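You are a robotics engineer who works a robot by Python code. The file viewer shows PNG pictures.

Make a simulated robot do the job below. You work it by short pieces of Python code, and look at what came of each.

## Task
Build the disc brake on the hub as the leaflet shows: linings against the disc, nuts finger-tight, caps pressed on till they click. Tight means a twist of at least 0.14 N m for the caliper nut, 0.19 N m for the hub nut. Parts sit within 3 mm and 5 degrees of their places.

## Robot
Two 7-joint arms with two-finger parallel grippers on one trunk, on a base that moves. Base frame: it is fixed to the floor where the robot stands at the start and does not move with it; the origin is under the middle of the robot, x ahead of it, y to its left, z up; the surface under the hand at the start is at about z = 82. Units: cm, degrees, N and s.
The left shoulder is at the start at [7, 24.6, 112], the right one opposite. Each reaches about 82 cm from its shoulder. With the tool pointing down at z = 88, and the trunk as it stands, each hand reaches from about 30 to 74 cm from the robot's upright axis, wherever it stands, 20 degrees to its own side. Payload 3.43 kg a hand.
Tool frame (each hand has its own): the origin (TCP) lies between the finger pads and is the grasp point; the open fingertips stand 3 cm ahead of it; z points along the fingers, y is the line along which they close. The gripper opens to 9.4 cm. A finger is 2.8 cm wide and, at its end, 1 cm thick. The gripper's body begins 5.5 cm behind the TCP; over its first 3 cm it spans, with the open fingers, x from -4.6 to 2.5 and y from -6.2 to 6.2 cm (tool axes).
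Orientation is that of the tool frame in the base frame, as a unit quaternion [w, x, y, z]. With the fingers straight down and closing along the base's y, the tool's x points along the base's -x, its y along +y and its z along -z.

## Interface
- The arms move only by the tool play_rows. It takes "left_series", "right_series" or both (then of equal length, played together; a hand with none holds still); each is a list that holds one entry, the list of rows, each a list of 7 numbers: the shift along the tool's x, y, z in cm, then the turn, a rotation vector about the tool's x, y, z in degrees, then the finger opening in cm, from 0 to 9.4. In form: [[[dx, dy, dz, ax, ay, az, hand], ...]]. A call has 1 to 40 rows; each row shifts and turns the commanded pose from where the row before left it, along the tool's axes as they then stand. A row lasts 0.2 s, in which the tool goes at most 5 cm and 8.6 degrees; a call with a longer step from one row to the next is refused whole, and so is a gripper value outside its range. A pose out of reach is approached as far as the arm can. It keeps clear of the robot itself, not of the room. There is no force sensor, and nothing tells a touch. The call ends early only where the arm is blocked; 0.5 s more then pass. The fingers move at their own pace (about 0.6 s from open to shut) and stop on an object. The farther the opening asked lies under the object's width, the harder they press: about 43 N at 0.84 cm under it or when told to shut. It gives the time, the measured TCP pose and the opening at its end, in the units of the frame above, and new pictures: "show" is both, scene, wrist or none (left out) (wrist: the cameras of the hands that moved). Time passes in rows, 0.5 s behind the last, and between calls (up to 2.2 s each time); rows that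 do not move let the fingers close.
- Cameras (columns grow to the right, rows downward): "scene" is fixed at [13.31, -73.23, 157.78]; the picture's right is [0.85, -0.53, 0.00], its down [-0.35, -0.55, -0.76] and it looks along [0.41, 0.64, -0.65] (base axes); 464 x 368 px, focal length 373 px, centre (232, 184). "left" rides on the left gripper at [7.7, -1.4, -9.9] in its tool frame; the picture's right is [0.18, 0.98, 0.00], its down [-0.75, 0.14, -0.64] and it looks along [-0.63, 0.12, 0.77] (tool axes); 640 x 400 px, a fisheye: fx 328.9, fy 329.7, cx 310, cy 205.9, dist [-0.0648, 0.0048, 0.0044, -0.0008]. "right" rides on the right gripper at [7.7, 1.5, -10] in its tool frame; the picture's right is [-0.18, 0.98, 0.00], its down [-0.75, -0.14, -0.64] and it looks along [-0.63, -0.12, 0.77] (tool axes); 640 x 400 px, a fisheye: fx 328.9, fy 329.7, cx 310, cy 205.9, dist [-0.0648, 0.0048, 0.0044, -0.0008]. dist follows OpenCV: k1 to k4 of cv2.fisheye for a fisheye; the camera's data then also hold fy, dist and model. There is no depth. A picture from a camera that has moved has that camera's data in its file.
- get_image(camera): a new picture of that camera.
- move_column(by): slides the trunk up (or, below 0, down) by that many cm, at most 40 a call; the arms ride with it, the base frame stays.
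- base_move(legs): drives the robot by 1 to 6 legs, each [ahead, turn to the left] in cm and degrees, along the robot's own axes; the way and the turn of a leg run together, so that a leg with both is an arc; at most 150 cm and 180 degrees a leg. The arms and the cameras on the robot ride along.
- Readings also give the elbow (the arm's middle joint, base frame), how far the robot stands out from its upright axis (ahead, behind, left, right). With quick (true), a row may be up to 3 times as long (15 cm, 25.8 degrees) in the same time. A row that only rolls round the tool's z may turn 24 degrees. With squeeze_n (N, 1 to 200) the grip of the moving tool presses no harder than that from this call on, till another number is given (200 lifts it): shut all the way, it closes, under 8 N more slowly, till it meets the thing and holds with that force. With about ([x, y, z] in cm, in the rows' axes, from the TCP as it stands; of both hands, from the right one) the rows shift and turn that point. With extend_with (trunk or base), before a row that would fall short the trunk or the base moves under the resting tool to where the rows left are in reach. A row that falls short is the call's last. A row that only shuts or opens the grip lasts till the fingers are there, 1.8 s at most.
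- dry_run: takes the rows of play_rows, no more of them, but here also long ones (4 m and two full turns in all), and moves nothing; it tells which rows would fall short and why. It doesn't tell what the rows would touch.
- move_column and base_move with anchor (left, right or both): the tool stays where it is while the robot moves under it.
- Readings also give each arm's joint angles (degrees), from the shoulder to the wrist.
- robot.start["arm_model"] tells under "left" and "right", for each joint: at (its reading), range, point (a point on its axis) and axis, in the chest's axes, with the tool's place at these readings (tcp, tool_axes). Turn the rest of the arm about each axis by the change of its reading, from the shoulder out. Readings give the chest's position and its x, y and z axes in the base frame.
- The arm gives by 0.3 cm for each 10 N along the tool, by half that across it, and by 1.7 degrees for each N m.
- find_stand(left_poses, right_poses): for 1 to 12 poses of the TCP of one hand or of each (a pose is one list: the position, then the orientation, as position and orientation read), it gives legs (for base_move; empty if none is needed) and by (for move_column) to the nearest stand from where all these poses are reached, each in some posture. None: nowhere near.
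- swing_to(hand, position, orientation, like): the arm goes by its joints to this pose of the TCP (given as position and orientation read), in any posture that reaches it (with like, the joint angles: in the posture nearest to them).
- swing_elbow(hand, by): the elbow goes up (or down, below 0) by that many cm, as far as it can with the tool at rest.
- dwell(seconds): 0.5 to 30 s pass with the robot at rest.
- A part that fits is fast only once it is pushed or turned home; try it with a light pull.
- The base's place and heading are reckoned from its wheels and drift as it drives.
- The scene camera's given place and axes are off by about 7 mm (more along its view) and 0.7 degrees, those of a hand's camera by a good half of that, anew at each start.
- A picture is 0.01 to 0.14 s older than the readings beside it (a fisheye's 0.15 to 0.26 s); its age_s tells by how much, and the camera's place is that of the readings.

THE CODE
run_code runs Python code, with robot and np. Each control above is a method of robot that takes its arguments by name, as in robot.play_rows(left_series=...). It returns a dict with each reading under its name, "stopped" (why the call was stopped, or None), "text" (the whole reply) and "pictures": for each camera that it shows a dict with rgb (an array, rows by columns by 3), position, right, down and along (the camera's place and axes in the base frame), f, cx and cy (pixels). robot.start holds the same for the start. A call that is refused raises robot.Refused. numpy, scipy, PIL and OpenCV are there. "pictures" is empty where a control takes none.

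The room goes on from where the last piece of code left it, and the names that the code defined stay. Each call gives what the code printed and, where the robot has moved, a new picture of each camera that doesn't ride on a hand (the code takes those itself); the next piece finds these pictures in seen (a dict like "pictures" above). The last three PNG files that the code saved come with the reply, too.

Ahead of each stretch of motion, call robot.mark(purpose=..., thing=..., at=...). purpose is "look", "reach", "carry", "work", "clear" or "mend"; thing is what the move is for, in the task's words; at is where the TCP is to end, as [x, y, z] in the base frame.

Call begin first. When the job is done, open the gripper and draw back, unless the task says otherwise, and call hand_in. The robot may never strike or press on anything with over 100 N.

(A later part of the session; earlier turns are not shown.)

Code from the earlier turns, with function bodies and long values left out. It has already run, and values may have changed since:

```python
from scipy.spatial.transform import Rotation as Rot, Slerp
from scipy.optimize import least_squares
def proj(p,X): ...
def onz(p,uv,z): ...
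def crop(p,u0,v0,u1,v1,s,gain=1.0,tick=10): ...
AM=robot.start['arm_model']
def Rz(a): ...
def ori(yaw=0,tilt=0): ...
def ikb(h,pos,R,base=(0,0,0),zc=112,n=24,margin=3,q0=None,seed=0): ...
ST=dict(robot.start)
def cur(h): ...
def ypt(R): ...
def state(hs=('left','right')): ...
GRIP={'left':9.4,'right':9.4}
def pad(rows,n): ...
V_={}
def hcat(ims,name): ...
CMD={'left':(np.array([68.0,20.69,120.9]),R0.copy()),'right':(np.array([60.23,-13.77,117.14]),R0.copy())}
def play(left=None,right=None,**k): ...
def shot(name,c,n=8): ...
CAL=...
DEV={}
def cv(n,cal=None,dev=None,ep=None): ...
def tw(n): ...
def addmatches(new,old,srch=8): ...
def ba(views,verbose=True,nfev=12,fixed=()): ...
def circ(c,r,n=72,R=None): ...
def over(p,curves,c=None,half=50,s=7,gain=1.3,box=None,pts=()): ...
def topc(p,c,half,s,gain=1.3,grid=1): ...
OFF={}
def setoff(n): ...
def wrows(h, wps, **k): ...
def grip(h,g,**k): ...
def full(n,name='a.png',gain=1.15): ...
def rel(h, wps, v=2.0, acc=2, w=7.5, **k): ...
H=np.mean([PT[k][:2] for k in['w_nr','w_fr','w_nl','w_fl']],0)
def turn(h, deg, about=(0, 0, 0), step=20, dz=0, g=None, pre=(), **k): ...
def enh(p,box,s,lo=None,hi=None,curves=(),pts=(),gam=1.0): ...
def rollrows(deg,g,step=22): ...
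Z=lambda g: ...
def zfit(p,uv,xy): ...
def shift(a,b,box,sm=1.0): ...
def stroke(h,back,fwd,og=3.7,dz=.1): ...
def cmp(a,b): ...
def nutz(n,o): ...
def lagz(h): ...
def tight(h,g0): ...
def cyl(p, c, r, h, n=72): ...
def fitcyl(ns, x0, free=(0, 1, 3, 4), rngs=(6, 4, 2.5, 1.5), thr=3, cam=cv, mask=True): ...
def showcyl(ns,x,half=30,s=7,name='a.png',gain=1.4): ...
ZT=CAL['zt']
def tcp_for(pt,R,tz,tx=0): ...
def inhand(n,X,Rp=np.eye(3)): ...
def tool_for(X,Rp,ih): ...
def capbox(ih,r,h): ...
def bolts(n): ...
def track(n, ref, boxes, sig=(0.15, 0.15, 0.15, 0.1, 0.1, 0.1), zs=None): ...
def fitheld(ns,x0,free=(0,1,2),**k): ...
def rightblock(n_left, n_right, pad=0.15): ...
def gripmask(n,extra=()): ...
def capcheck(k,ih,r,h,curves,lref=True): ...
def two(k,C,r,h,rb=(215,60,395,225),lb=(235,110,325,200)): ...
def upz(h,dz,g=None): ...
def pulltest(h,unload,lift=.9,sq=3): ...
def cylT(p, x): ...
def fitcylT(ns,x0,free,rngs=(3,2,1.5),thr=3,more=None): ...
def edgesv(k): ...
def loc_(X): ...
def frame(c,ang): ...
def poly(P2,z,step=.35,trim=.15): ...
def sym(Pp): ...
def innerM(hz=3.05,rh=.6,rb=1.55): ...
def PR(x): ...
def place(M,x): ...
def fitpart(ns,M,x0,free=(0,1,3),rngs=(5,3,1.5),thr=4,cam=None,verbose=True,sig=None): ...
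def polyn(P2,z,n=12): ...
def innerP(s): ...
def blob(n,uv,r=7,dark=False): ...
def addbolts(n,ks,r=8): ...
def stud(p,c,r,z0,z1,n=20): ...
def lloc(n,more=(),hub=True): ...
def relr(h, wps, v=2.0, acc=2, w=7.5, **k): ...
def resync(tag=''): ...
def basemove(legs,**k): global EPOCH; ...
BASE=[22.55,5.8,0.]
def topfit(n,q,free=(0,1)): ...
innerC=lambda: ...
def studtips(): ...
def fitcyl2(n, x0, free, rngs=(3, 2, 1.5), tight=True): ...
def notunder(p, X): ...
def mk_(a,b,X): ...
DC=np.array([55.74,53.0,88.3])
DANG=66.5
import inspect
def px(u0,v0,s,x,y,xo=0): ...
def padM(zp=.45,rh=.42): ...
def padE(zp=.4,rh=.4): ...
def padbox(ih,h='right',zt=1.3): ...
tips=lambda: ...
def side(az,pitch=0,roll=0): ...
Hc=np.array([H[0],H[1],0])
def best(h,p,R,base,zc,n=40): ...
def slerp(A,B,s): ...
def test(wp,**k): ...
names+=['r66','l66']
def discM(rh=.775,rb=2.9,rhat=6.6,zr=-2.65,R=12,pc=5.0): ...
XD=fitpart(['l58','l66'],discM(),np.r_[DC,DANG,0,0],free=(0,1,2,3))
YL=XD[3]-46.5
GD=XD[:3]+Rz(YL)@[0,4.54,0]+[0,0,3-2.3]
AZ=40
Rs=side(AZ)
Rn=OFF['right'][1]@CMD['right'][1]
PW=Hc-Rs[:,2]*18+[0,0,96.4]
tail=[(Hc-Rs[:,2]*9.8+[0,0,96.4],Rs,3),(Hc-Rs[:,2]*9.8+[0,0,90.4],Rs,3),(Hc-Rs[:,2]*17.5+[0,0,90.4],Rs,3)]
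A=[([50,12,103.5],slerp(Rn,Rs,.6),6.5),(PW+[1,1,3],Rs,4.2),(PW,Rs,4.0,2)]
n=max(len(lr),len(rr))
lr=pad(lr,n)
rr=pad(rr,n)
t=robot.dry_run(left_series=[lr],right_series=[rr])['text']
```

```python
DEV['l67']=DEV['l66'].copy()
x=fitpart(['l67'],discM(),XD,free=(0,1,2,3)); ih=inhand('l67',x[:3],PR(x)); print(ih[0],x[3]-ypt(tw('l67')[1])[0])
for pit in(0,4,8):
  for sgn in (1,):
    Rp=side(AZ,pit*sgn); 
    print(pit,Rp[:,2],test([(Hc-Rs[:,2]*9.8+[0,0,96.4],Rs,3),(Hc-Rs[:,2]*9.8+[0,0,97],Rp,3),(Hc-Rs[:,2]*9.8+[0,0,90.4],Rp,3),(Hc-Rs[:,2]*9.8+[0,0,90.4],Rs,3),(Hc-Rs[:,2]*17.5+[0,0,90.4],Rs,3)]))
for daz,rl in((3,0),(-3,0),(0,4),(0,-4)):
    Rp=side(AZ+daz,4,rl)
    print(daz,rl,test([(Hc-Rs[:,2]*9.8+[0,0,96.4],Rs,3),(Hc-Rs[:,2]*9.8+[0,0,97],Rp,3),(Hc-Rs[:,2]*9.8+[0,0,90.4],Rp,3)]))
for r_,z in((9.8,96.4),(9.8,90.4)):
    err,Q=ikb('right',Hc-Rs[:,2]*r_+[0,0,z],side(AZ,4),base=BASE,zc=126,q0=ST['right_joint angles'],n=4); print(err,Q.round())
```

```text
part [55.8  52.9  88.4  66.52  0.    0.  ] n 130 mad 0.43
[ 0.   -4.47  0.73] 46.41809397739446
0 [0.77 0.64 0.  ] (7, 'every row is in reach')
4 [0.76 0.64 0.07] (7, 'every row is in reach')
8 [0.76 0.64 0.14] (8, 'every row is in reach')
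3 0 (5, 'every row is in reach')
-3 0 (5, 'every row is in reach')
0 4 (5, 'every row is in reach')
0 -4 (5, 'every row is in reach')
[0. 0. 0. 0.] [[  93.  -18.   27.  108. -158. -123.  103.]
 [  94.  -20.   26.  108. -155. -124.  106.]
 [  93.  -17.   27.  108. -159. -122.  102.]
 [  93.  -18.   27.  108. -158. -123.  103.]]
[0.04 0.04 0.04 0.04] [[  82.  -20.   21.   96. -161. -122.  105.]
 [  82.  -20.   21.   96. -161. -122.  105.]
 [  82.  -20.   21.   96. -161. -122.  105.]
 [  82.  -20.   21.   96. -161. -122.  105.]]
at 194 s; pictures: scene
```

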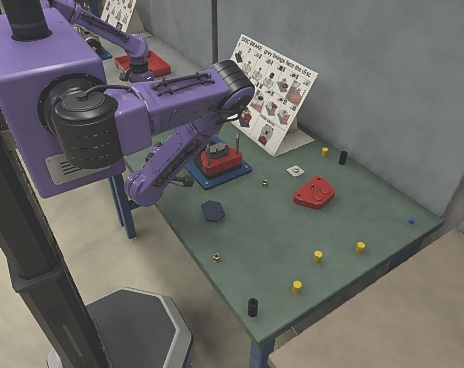

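```python
def bestb(p,R,zc,base=None):
    l,u=np.array(AM['right']['range']).T; out=None
    for mg in(0,2,4,6,8,10,12,15,18):
        err,Q=ikb('right',p,R,base=base or BASE,zc=zc,q0=[85,-10,30,105,-145,-135,102],n=8,margin=mg); ok=(err<.03)&(Q[:,4]<0)
        if ok.any(): out=(mg,Q[ok][0].round())
        else: break
    return out
for zc in(126,122,118):
    for az in(20,25,30,35,40):
        R=side(az,3); print(zc,az,bestb(Hc-R[:,2]*9.8+[0,0,96.4],R,zc),bestb(Hc-R[:,2]*9.8+[0,0,90.4],R,zc),bestb(Hc-side(az)[:,2]*17+[0,0,90.4],side(az),zc))
```

```text
126 20 (10, array([  73.,  -13.,   44.,   99., -149., -135.,   88.])) (8, array([  65.,  -15.,   38.,   87., -155., -130.,   89.])) (12, array([  60.,  -11.,   39.,   98., -150., -145.,   93.]))
126 25 (10, array([  78.,  -13.,   40.,  102., -151., -131.,   90.])) (6, array([  70.,  -17.,   33.,   90., -154., -128.,   94.])) (12, array([  66.,  -11.,   35.,  102., -151., -142.,   95.]))
126 30 (8, array([  84.,  -15.,   35.,  105., -152., -128.,   95.])) (6, array([  74.,  -17.,   29.,   93., -157., -125.,   96.])) (10, array([  72.,  -13.,   29.,  105., -151., -140.,  101.]))
126 35 (6, array([  89.,  -17.,   30.,  107., -154., -125.,   99.])) (4, array([  78.,  -19.,   25.,   95., -158., -123.,  101.])) (8, array([  77.,  -15.,   24.,  108., -152., -137.,  105.]))
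126 40 (4, array([  93.,  -19.,   26.,  108., -157., -122.,  104.])) (2, array([  82.,  -21.,   20.,   96., -160., -121.,  105.])) (6, array([  81.,  -16.,   19.,  109., -156., -134.,  109.]))
122 20 (12, array([  78.,  -11.,   48.,  106., -146., -137.,   86.])) (10, array([  70.,  -13.,   42.,   95., -152., -133.,   87.])) (12, array([  66.,  -11.,   42.,  106., -142., -152.,   96.]))
122 25 (12, array([  84.,  -11.,   44.,  109., -148., -132.,   88.])) (8, array([  76.,  -15.,   37.,   98., -151., -131.,   93.])) (12, array([  72.,  -11.,   38.,  110., -144., -147.,   98.]))
122 30 (10, array([  91.,  -13.,   39.,  112., -149., -128.,   93.])) (8, array([  80.,  -15.,   33.,  101., -155., -127.,   94.])) (12, array([  77.,  -11.,   33.,  113., -148., -142.,   99.]))
122 35 (8, array([  96.,  -15.,   35.,  114., -152., -124.,   97.])) (6, array([  85.,  -17.,   29.,  103., -156., -124.,   99.])) (10, array([  83.,  -13.,   28.,  116., -150., -139.,  103.]))
122 40 (6, array([ 101.,  -17.,   30.,  115., -156., -121.,  102.])) (4, array([  89.,  -19.,   24.,  104., -159., -121.,  103.])) (8, array([  88.,  -15.,   23.,  117., -154., -135.,  107.]))
118 20 (15, array([  82.,   -8.,   53.,  112., -145., -138.,   82.])) (12, array([  75.,  -11.,   46.,  103., -149., -136.,   85.])) (12, array([  67.,   -7.,   48.,  113., -145., -152.,   89.]))
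118 25 (15, array([  88.,   -8.,   49.,  115., -147., -132.,   84.])) (12, array([  80.,  -11.,   42.,  106., -151., -131.,   88.])) (15, array([  76.,   -8.,   42.,  117., -143., -149.,   94.]))
118 30 (12, array([  97.,  -11.,   43.,  118., -146., -128.,   91.])) (10, array([  87.,  -13.,   38.,  108., -152., -128.,   93.])) (15, array([  82.,   -8.,   38.,  120., -147., -143.,   95.]))
118 35 (12, array([ 101.,  -11.,   40.,  120., -152., -122.,   93.])) (8, array([  92.,  -15.,   33.,  110., -154., -124.,   97.])) (12, array([  90.,  -11.,   32.,  123., -148., -139.,  101.]))
118 40 (8, array([ 108.,  -15.,   35.,  121., -154., -119.,  100.])) (6, array([  96.,  -17.,   29.,  112., -158., -121.,  102.])) (10, array([  95.,  -13.,   27.,  125., -153., -135.,  105.]))
at 194 s; pictures: none, as the robot has not moved
```

```python
grip('left',0)
shot('l68','left'); DEV['l68']=DEV['l67'].copy()
x=fitpart(['l68'],discM(),x,free=(0,1,2,3)); ih=inhand('l68',x[:3],PR(x)); print(ih[0],x[3]-ypt(tw('l68')[1])[0])
robot.mark(purpose='carry',thing='brake disc',at=[60.05,26.0,100.3])
rel('left',[([0,0,2.5],0,.6)])
shot('l69','left'); DEV['l69']=DEV['l67'].copy(); full('l69','a.png')
shot('r69','right'); crop(V_['r69'],320,80,480,260,6,gain=1.4).save('b.png')
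```

```text
left cmd [54.26 56.95 89.16] meas-cmd [-0.14  0.2  -0.15] rot [0.15 0.24 0.66] gap 4.0 q [135.  80.  10.  97. -69. -63.  48.] chest z 125.89
part [55.88 53.03 88.36 66.55  0.    0.  ] n 110 mad 0.43
[ 0.01 -4.56  0.68] 45.81330400892166
left cmd [54.26 56.95 91.66] meas-cmd [-0.29  0.55 -0.08] rot [ 1.45  0.82 -0.04] gap 4.21 q [153.  93.   5. 100. -75. -82.  54.] chest z 125.75
at 197 s; pictures: scene, a.png, b.png
```

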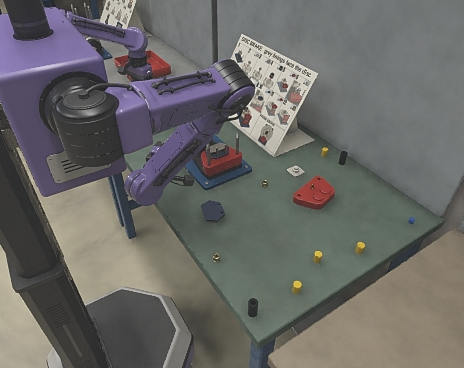

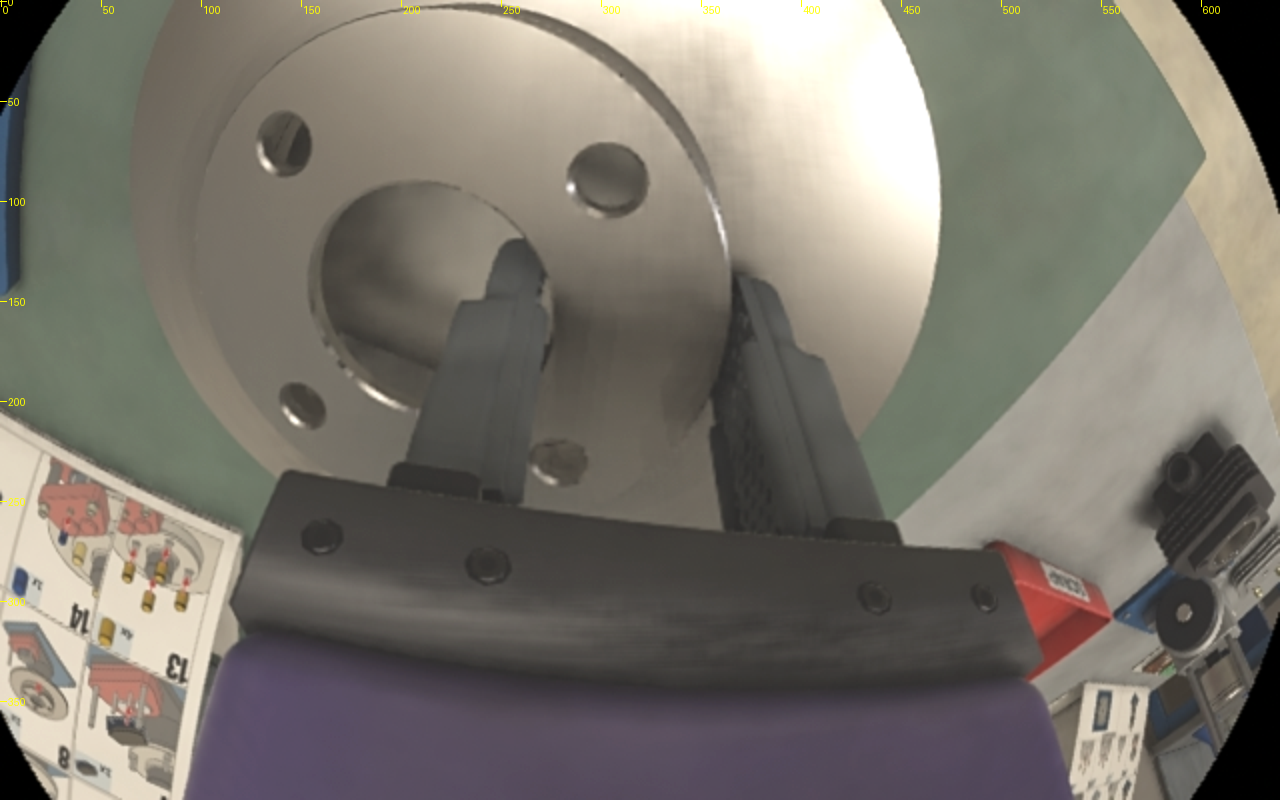

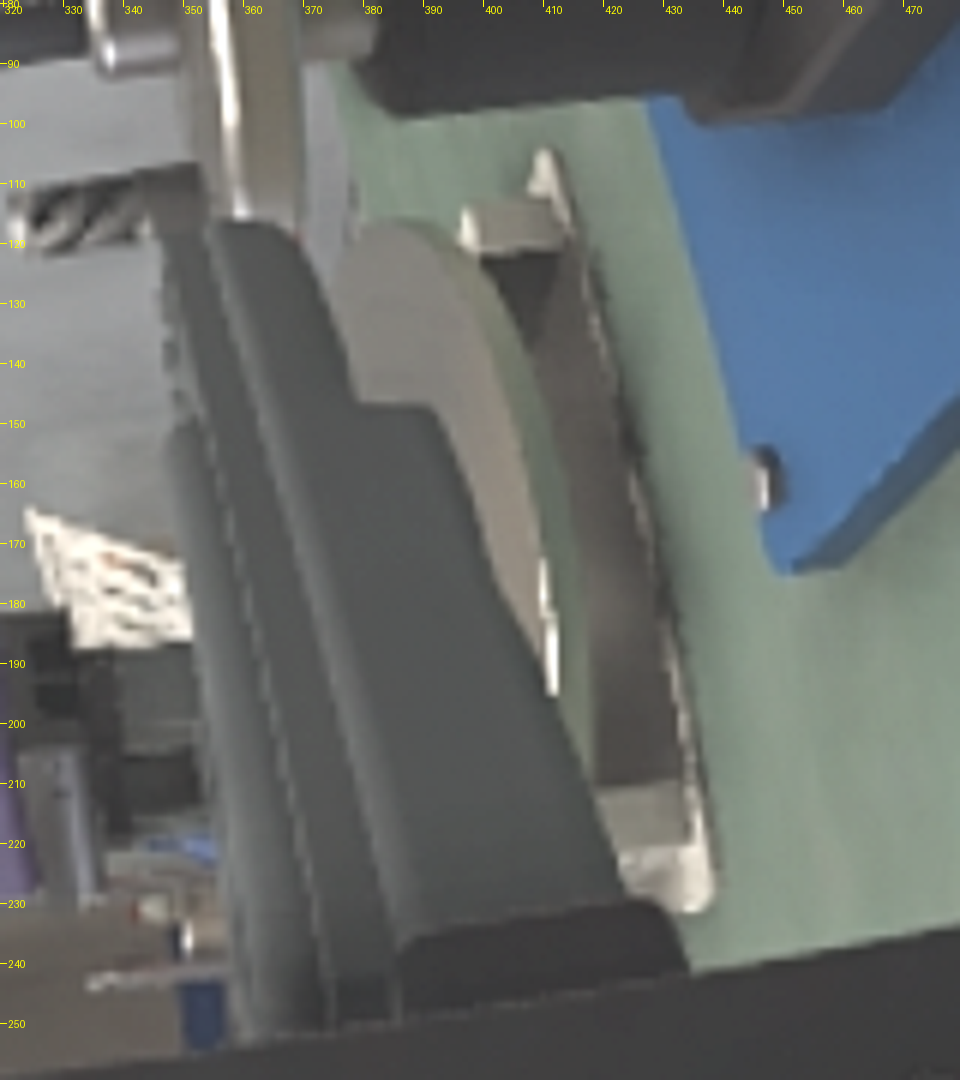

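```python
c=cv('l69')
# hand-picked hole centres and bore centre in l69
uv={'A':(284/2,143/2),'B':(607/2,179/2),'C':(558/2,462/2),'D':(302/2,405/2)}
L={k:None for k in uv}
for i,a in enumerate([0,90,180,270]):
    X=x[:3]+PR(x)@[5*np.cos(np.radians(a)),5*np.sin(np.radians(a)),0]; print(a,proj(cv('l68'),X))
def pnp(n,obs,x0):
    c=cv(n); Lp=np.array([[5*np.cos(np.radians(a)),5*np.sin(np.radians(a)),0] for a in obs]); U=np.array(list(obs.values()))
    s=least_squares(lambda y:(proj(c,Lp@PR(y).T+y[:3])-U).ravel(),x0); print(s.x,s.fun.round(1)); return s.x
x69=pnp('l69',{0:uv['C'],90:uv['B'],180:uv['A'],270:uv['D']},x)
x69=fitpart(['l69'],discM(),x69,free=range(6),rngs=(4,2,1.5))
over(c,place(discM(),x69),box=(50,0,480,260),s=3,gain=1.2).save('a.png')
ih69=inhand('l69',x69[:3],PR(x69)); print(ih69[0], ih69[1][:,2])
rim=place([circ([0,0,-3.65],12,72)],x69)[0]; print(rim[np.argmin(rim[:,2])],rim[np.argmax(rim[:,2])])
over(cv('r69'),[rim,place([circ([0,0,-2.65],12,72)],x69)[0]],box=(320,80,480,260),s=5,gain=1.4).save('b.png')
```

```text
0 [281.75 237.66]
90 [306.54  98.72]
180 [127.24  84.35]
270 [144.81 218.59]
[55.6  53.29 89.78 65.84  8.65  0.12] [ 0.4 -0.1 -0.3  0.2  0.1 -0.3 -0.2  0.1]
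part [55.6  53.29 89.81 65.87  8.43  0.62] n 141 mad 0.34
[ 0.05 -4.68  1.62] [ 0.04 -0.12 -0.99]
[56.78 42.02 84.43] [54.35 65.63 87.96]
at 197 s; pictures: a.png, b.png
```

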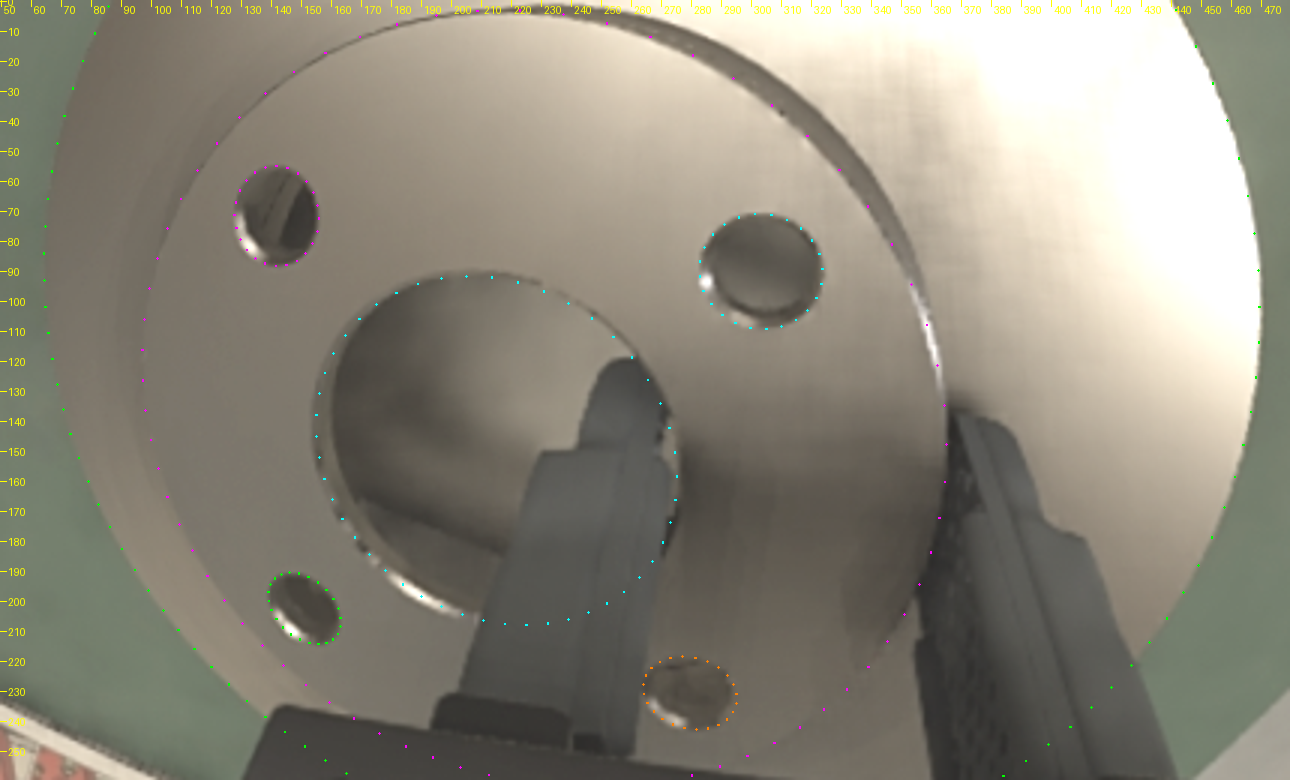

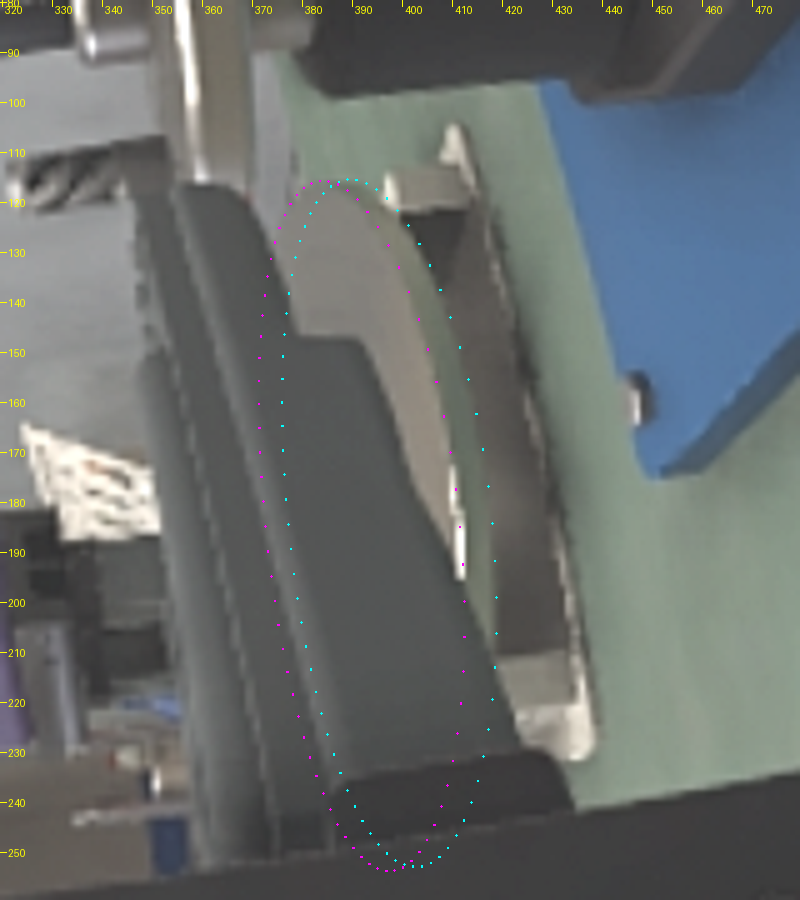

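```python
ims=[]
for n in ['l0','l1','l2','l5','l50','l51','r0','r1','r67']:
    c_=cv(n); uv=proj(c_,XD[:3]+[0,0,-4]); print(n,uv.round(),np.linalg.norm(c_['position']-XD[:3]).round(),c_['position'])
shot('l70','left'); DEV['l70']=DEV['l69'].copy()
print(shift(V_['l69']['rgb'],V_['l70']['rgb'],(120,50,170,95)))
hcat([crop(V_['r67'],350,90,460,250,6,gain=1.5),crop(V_['r69'],350,90,460,250,6,gain=1.5)],'a.png')
```

```text
l0 [499. 146.] 61.0 [ 37.69  13.12 131.22]
l1 [519.  28.] 55.0 [ 60.17  18.92 131.22]
l2 [ 360. -145.] 26.0 [ 53.94  53.35 114.39]
l5 [ 360. -144.] 26.0 [ 53.95  53.37 114.41]
l50 [ 354. -148.] 40.0 [ 53.88  53.34 128.38]
l51 [ 396. -131.] 41.0 [ 48.65  53.41 128.31]
r0 [630. 126.] 85.0 [ 30.19 -17.99 127.26]
r1 [633.  33.] 76.0 [ 52.51 -12.17 127.31]
r67 [405. 180.] 57.0 [43.5  -2.39 95.03]
[-0.   -0.01]
at 197 s; pictures: a.png
```

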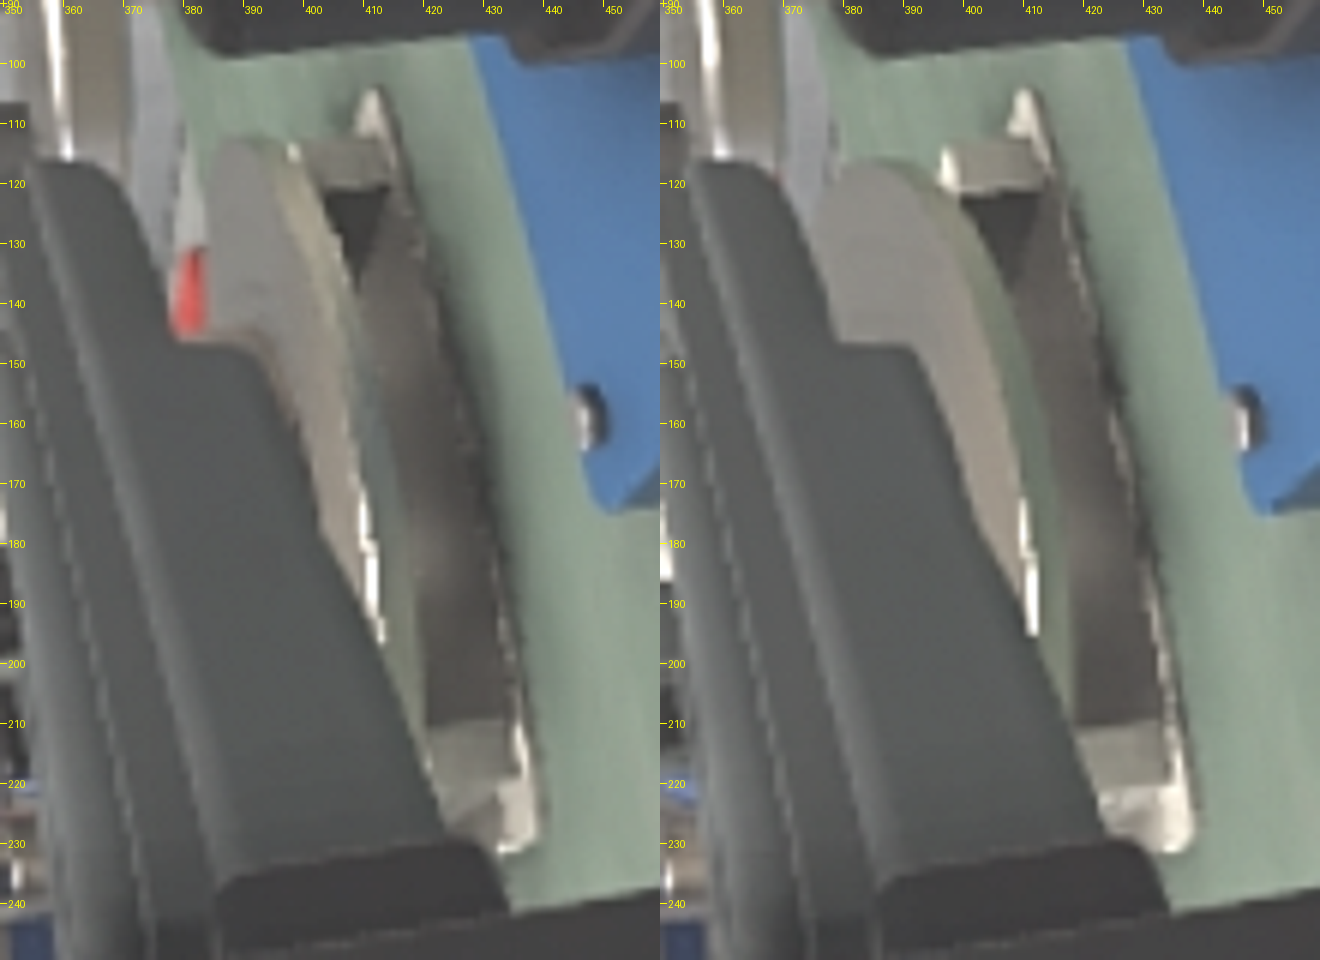

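```python
c_=cv('r69')
for k,uv in {'cornerA':(410.5,104.5),'cornerB':(438,231),'b1a':(411,113),'b1b':(414,121),'b2a':(433,210),'b2b':(434.5,220)}.items():
    X=onz(c_,np.array(uv,float),ZT+(0 if 'corner' in k else .4)); d=X-XD[:3]; print(k,X,np.hypot(*d[:2]).round(1),np.degrees(np.arctan2(d[1],d[0])).round(0))
X=onz(cv('l66'),np.array([417.,27]),ZT+.3); d=X-XD[:3]; print(X,np.hypot(*d[:2]),np.degrees(np.arctan2(d[1],d[0])))
hcat([crop(V_['l0'],420,70,580,220,5,gain=1.2),crop(V_['l1'],450,0,590,110,5,gain=1.2)],'a.png')
im=topc('l0',XD[:3],17,ZT+.4) if False else None
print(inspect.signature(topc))
```

```text
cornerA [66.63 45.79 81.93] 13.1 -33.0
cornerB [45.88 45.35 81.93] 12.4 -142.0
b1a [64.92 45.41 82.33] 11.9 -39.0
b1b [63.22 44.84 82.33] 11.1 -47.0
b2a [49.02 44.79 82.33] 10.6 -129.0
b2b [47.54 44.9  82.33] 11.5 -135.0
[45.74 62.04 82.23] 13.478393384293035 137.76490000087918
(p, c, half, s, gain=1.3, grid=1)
at 197 s; pictures: a.png
```

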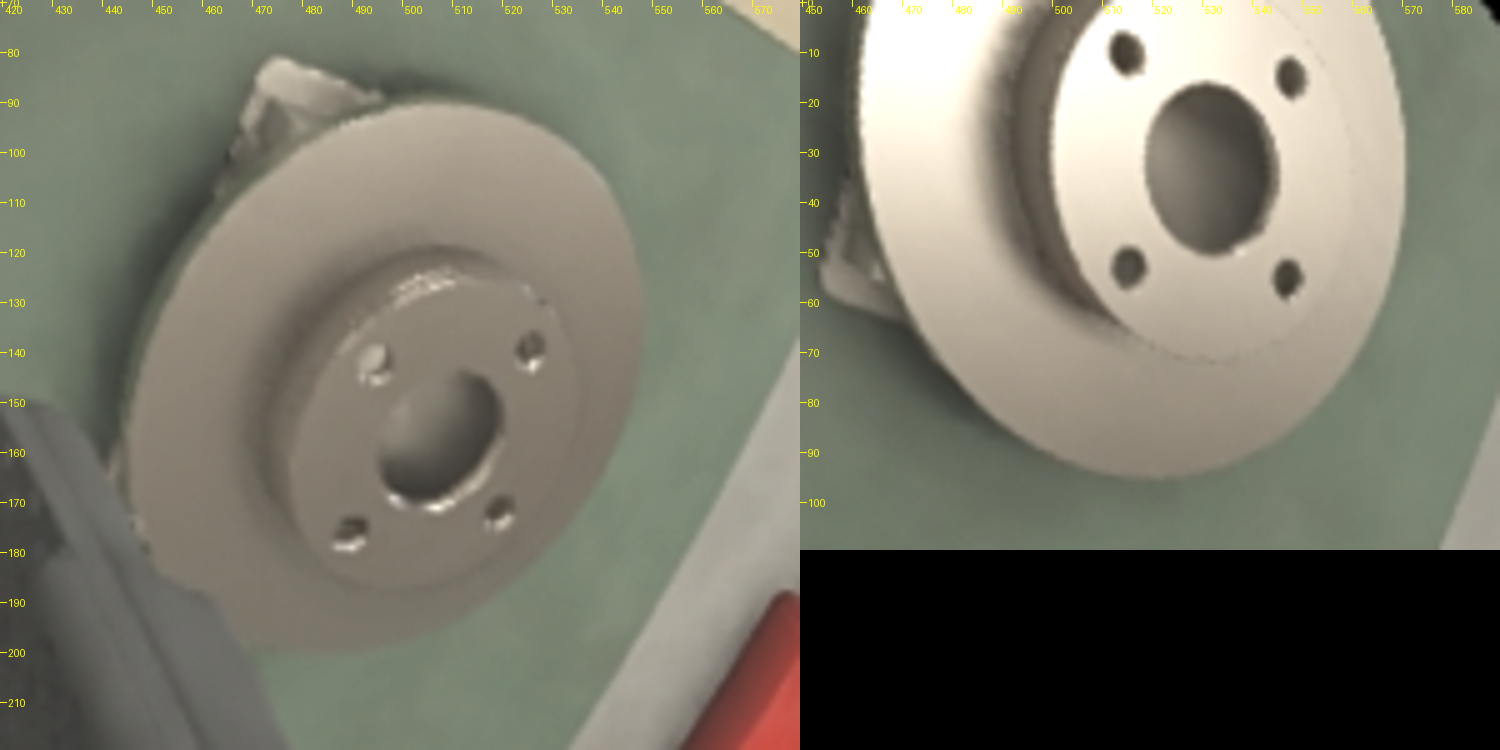

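```python
def vpose(C,al,D,ztcp,tilt=0):
    u=Rz(al)@[1,0,0]; C=np.array([C[0],C[1],ztcp])
    return (C+u*D,ori(al-180,tilt)),(C-u*D,ori(al,tilt))
def arc(b,L,t):
    x,y,a=b; Rr=L/np.radians(t); return [x+Rr*(np.sin(np.radians(a+t))-np.sin(np.radians(a))),y-Rr*(np.cos(np.radians(a+t))-np.cos(np.radians(a))),a+t]
def bestq(h,p,R,base,zc,q0):
    err,Q=ikb(h,p,R,base=base,zc=zc,n=30); ok=(err<.05)&(Q[:,5]<0)&(Q[:,0]>20)&(Q[:,2]>-40)
    if not ok.any(): return None
    l,u=np.array(AM[h]['range']).T; Q=Q[ok]; m=np.minimum(Q-l,u-Q)[:,:6].min(1); i=np.argmax(m); return int(m[i]),Q[i].round().astype(int).tolist()
for leg in((8,32),(10,35),(8,40)):
    b=arc(BASE,*leg); print('base',np.round(b,1))
    for al in(90,70):
        for C,a,z in((XD,al,89),(H,al-20,101.5),(H,al-20,94.2)):
            L_,R_=vpose(C,a,6.1,z); print('  ',a,z,bestq('left',*L_,b,126,None),bestq('right',*R_,b,126,None))
def P7(pR): q=Rot.from_matrix(pR[1]).as_quat(); return [*map(float,pR[0]),float(q[3]),*map(float,q[:3])]
for al in(90,70):
    ps=[vpose(C,a,6.1,z) for C,a,z in((XD,al,89),(XD,al,101.5),(H,al-20,101.5),(H,al-20,94.2))]
    print(robot.find_stand(left_poses=[P7(p[0]) for p in ps],right_poses=[P7(p[1]) for p in ps])['text'][:400])
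```

```text
base [21.6  8.  32. ]
   90 89 (65, [78, 42, 77, 78, -72, -81, -61]) (3, [67, -20, 90, 39, -82, -94, 31])
   70 101.5 (33, [83, 11, 89, 91, -63, -106, -29]) (11, [124, 38, 47, 132, -63, -68, 63])
   70 94.2 (32, [67, 10, 94, 87, -78, -108, -31]) (16, [117, 29, 39, 128, -77, -55, 65])
   70 89 (61, [75, 38, 83, 73, -73, -84, -81]) None
   50 101.5 (29, [82, 7, 90, 85, -64, -107, -50]) (11, [122, 35, 50, 133, -64, -69, 88])
   50 94.2 (28, [72, 6, 89, 81, -75, -102, -54]) (15, [117, 25, 40, 128, -77, -54, 89])
base [23.4  8.8 35. ]
   90 89 (63, [75, 41, 82, 80, -75, -84, -59]) (11, [67, -11, 90, 53, -82, -96, 40])
   70 101.5 (31, [83, 8, 88, 92, -64, -106, -28]) (5, [128, 40, 44, 139, -66, -67, 68])
   70 94.2 (30, [71, 7, 90, 88, -76, -104, -31]) (10, [123, 27, 33, 134, -81, -49, 71])
   70 89 (59, [76, 37, 80, 75, -73, -83, -80]) (10, [65, -13, 90, 53, -83, -97, 62])
   50 101.5 (27, [83, 4, 88, 86, -63, -106, -49]) (5, [125, 37, 47, 139, -66, -67, 92])
   50 94.2 (26, [71, 3, 89, 82, -76, -104, -53]) (10, [122, 23, 35, 134, -81, -48, 95])
base [21.4  8.5 40. ]
   90 89 (50, [71, 28, 90, 67, -76, -89, -63]) (20, [68, -2, 89, 59, -80, -94, 42])
   70 101.5 (21, [81, -2, 90, 80, -64, -108, -34]) (3, [132, 48, 36, 140, -67, -68, 66])
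   70 94.2 (20, [71, -3, 89, 76, -76, -104, -38]) (8, [125, 36, 28, 135, -83, -50, 70])
   70 89 (45, [70, 23, 92, 60, -76, -91, -84]) (18, [67, -4, 90, 59, -81, -96, 64])
   50 101.5 (16, [84, -6, 87, 73, -62, -104, -57]) (3, [127, 46, 42, 140, -68, -70, 92])
   50 94.2 (15, [72, -7, 89, 69, -76, -103, -61]) (8, [128, 24, 27, 136, -82, -41, 93])
legs: [[0.0, 76.0], [30.92, 0.0], [0.0, -76.0]]
by: 0.0
legs: [[0.0, 71.6], [23.72, 0.0], [0.0, -71.6]]
by: -10.0
at 197 s; pictures: scene
```

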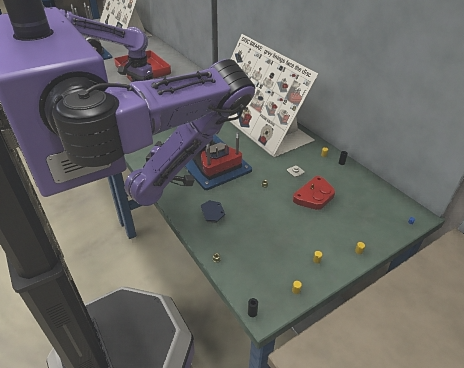

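```python
robot.mark(purpose='mend',thing='brake disc',at=[54.2,57.2,89.2])
rel('left',[([0,0,-1.8],0,.5),([0,0,-2.45],0,.3)])
shot('l71','left'); DEV['l71']=DEV['l67'].copy()
x71=fitpart(['l71'],discM(),np.r_[55.8,53.1,88.4,66.5,0,0],free=range(6),rngs=(7,4,2,1.5)); ih=inhand('l71',x71[:3],PR(x71)); print(ih[0],ih[1][:,2])
over(cv('l71'),place(discM(),x71),box=(30,0,480,260),s=3,gain=1.2).save('a.png')
```

```text
left cmd [54.26 56.95 89.21] meas-cmd [-0.17  0.34  0.72] rot [ 0.02  0.34 -0.04] gap 4.03 q [139.  80.   7.  97. -68. -64.  47.] chest z 125.92
part [55.71 53.13 88.47 65.8   0.12  0.04] n 144 mad 0.39
[ 0.04 -4.6   1.47] [ 0.01 -0.   -1.  ]
at 199 s; pictures: scene, a.png
```

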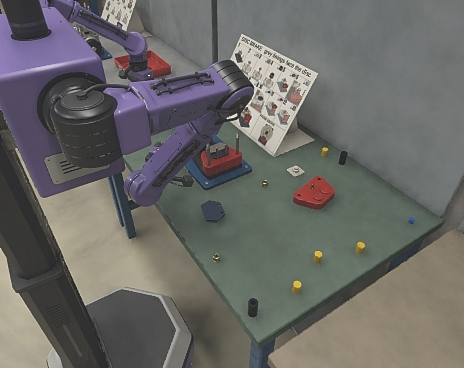

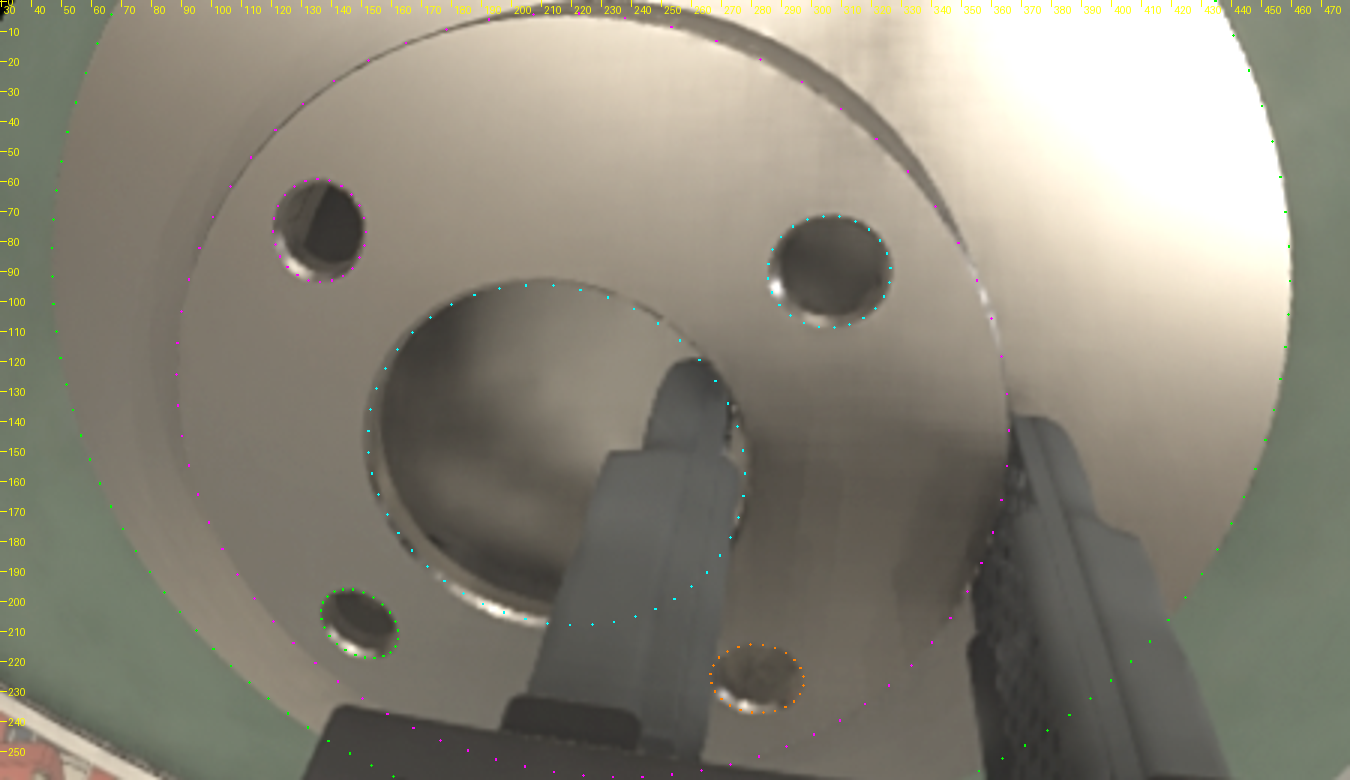

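```python
XD=np.r_[x71[:2],88.39,x71[3],0,0]
AL=90
L_,R_=vpose(XD,AL,6.5,94.5)
pl=CMD['left'][0]+OFF['left'][0]; Rl=OFF['left'][1]@CMD['left'][1]
lr=[[0,0,0,0,0,0,5.8]]*3
GRIP['left']=5.8
lr+=wrows('left',[(pl+[0,0,4.5],Rl,5.8,1.5),(pl+[0,.3,5.5],Rl,6.5,1.5),(L_[0],L_[1],9.4,3)],w=8.4,acc=2)
Rs=side(40); Rv=ori(55)
rr=wrows('right',[(PW+[1,1,3],Rs,4.2,2),([50,12,103.5],slerp(Rs,Rv,.4),6.5),([49,9,105],Rv,9.4)],v=4,w=7.5,acc=2)
n=max(len(lr),len(rr)); print(len(lr),len(rr)); lr=pad(lr,n); rr=pad(rr,n)
t=robot.dry_run(left_series=[lr],right_series=[rr])['text']; print(t)
robot.mark(purpose='reach',thing='brake disc',at=[55.7,59.3,89.0])
if 'every row is in reach' in t:
    play(left=lr,right=rr); shot('l72','left'); full('l72','a.png'); state()
else: GRIP['left']=0
```

```text
22 19
every row is in reach
left cmd [55.81 59.33 94.56] meas-cmd [-0.14  0.25 -0.04] rot [-0.22 -0.07  0.18] gap 9.23 q [148.  87.  10.  94. -66. -80. -62.] chest z 125.83
right cmd [ 48.89   8.71 105.32] meas-cmd [ 0.19  0.25 -0.27] rot [ 0.11 -0.09  0.67] gap 9.41 q [105.  15.  75. 113. -55. -88.  66.] chest z 125.83
left [55.67 59.58 94.52] yaw,tilt,roll [-89.92   0.16   0.16] gap 9.23 q [147.6, 87.0, 10.4, 94.3, -66.1, -80.2, -62.0] elb [24.41, 59.55, 126.12]
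right [ 49.08   8.96 105.05] yaw,tilt,roll [55.03  0.21  0.15] gap 9.41 q [105.2, 15.4, 75.0, 113.4, -54.6, -88.3, 65.7] elb [48.83, -23.65, 132.82]
base [14.04, 5.61, 0.0] chest [13.87, 5.71, 125.83] t 204.3 stopped None
at 204 s; pictures: scene, a.png
```

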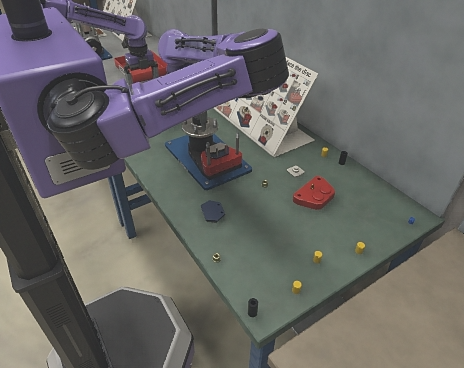

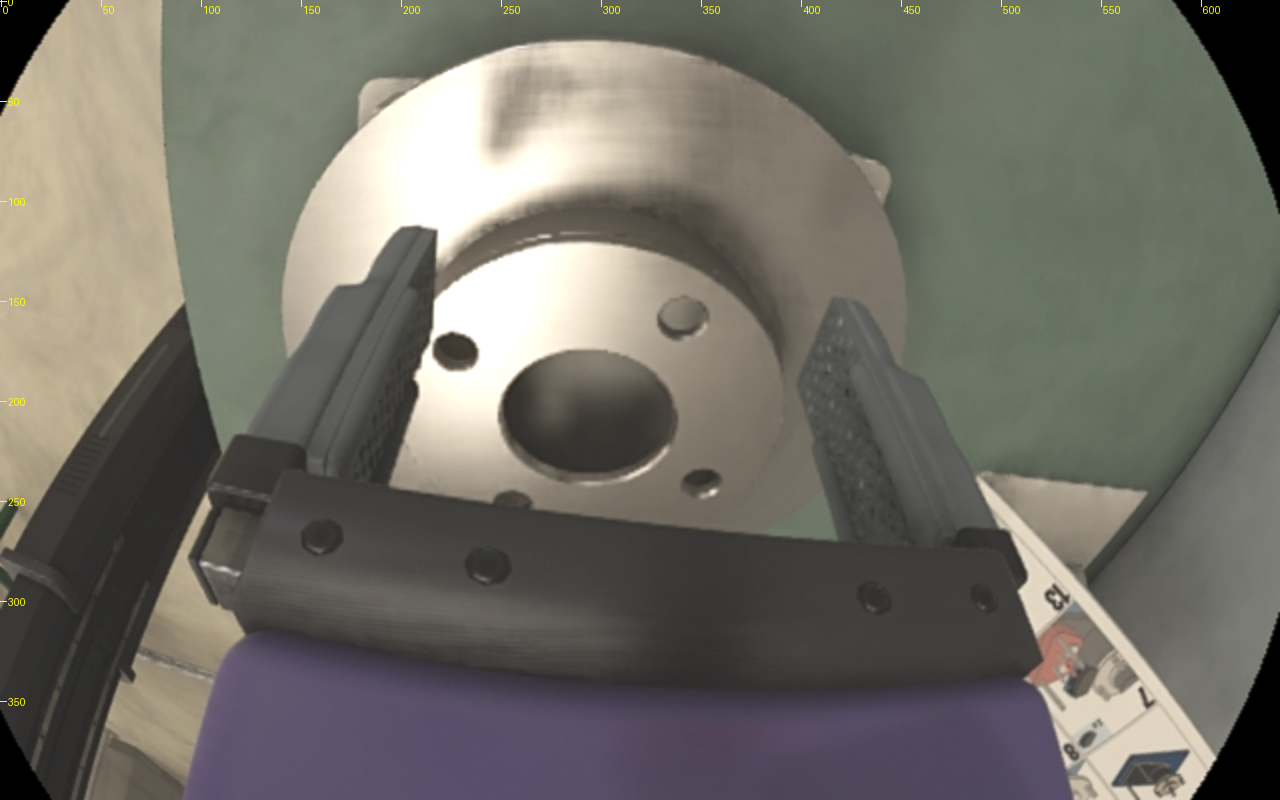

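```python
DEV['l72']=DEV['l66'].copy()
x72=fitpart(['l72'],discM(),XD,free=(0,1,2,3))
r=basemove([[9,35]],anchor='left'); print(BASE); state()
print(cur('left')[0]-CMD['left'][0],np.degrees(Rot.from_matrix(cur('left')[1]@CMD['left'][1].T).as_rotvec()))
shot('l73','left'); shot('r73','right'); full('l73','a.png'); full('r73','b.png')
```

```text
part [55.63 53.22 88.35 64.94  0.    0.  ] n 145 mad 0.45
None [22.39, 8.57, 34.6] [22.46, 8.61, 126.14]
right meas-cmd [ 0.11  0.26 -0.09] [-0.07 -0.16  0.16]
[np.float64(22.50061660798918), np.float64(8.464469181779613), 35.0]
left [56.06 59.25 94.58] yaw,tilt,roll [-90.49  -0.16  -0.  ] gap 9.23 q [108.3, 29.1, 39.7, 82.0, -46.6, -63.3, -71.0] elb [28.31, 57.57, 132.21]
right [ 49.48  31.09 105.23] yaw,tilt,roll [89.51 -0.    0.  ] gap 9.41 q [105.1, 15.1, 74.8, 113.3, -54.6, -88.3, 66.1] elb [67.63, 4.14, 132.72]
base [22.39, 8.57, 34.6] chest [22.46, 8.61, 126.14] t 210.2 stopped None
[ 0.25 -0.08  0.02] [ 0.11  0.09 -0.39]
at 210 s; pictures: scene, a.png, b.png
```

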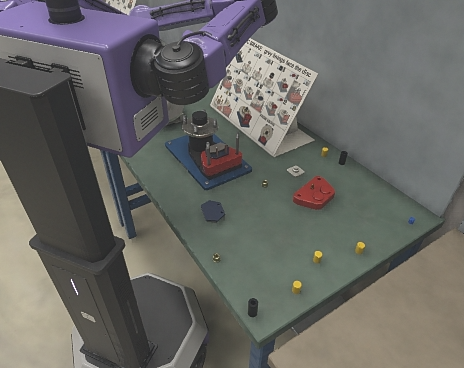

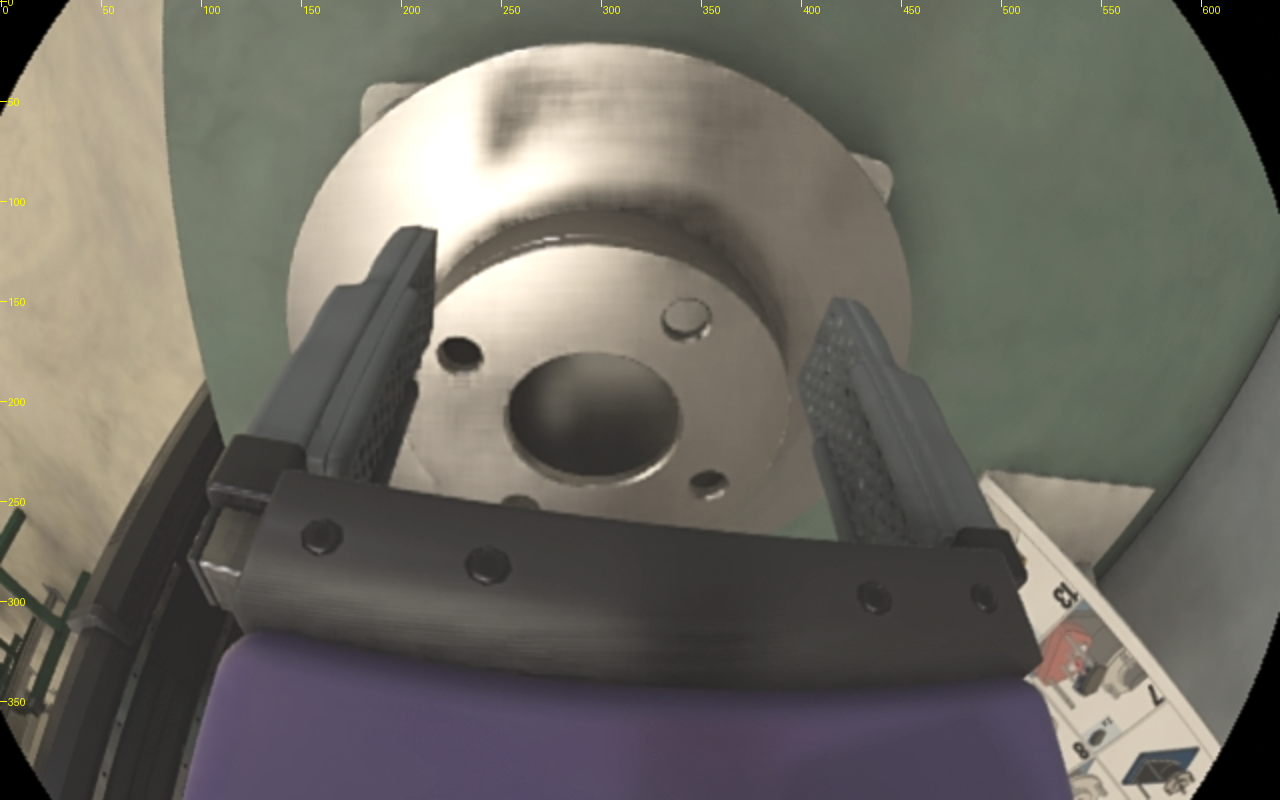

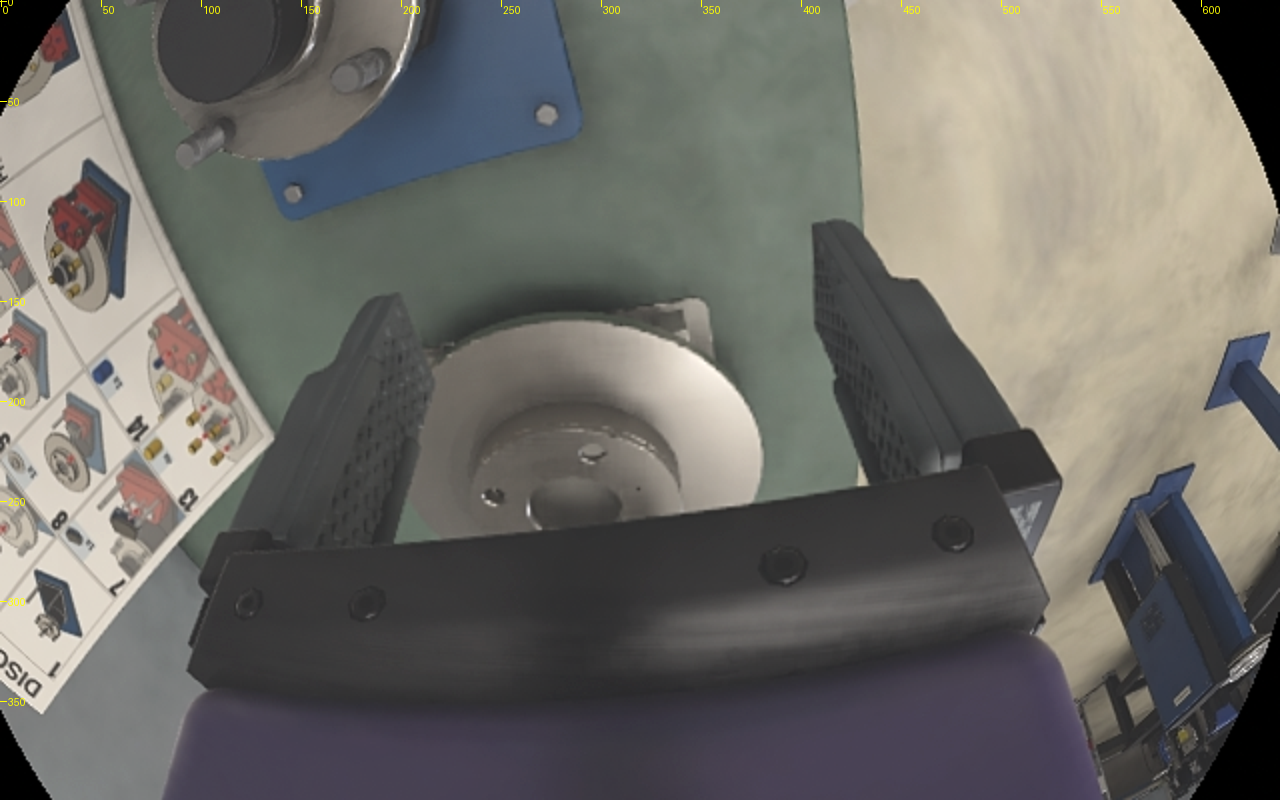

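```python
CAL['ep'][5]=np.array([0.,0,0])
for n in('r73','l73'): DEV[n]=np.zeros(6)
addmatches(['l72','r73','l73'],names,srch=10)
addbolts('r73',['b_nl','b_fl'],r=9)
names+=['l72','r73','l73']; _=ba(names,False); print(CAL['ep'][4],CAL['ep'][5],DEV['l72'],DEV['r73'],DEV['l73'])
setoff('r73'); setoff('l73')
for ns in(['l72'],['l73'],['r73'],['l72','l73','r73']): xx=fitpart(ns,discM(),x72,free=(0,1,2,3))
XD=xx
hcat([over(cv('l73'),place(discM(),XD),box=(135,10,465,270),s=2,gain=1.1),over(cv('r73'),place(discM(),XD)+hubc_ if False else place(discM(),XD),box=(195,140,395,280),s=3,gain=1.3)],'a.png')
```

```text
b_nl [275.27  57.92] [273.06  57.01]
b_fl [148.69  98.39] [146.07  96.54]
[0.22 0.13 0.24] [-0.02  0.33  0.47] [ 0.02  0.03 -0.03 -0.04  0.05  0.46] [ 0.04 -0.05 -0.06 -0.08 -0.01  0.08] [-0.04  0.05 -0.14 -0.03  0.1  -0.1 ]
r73 tool [ 49.25  31.26 105.11] [90.06 -0.1   0.06] off [-0.12  0.43 -0.21] [-0.16 -0.1   0.71]
l73 tool [55.55 59.61 94.42] [-90.04  -0.11  -0.14] off [-0.25  0.28 -0.15] [0.06 0.23 0.06]
part [55.62 53.2  88.3  65.66  0.    0.  ] n 143 mad 0.45
part [55.63 53.13 88.25 65.99  0.    0.  ] n 144 mad 0.45
part [55.69 53.23 88.1  66.88  0.    0.  ] n 101 mad 0.38
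part [55.63 53.16 88.26 65.95  0.    0.  ] n 390 mad 0.5
at 210 s; pictures: a.png
```

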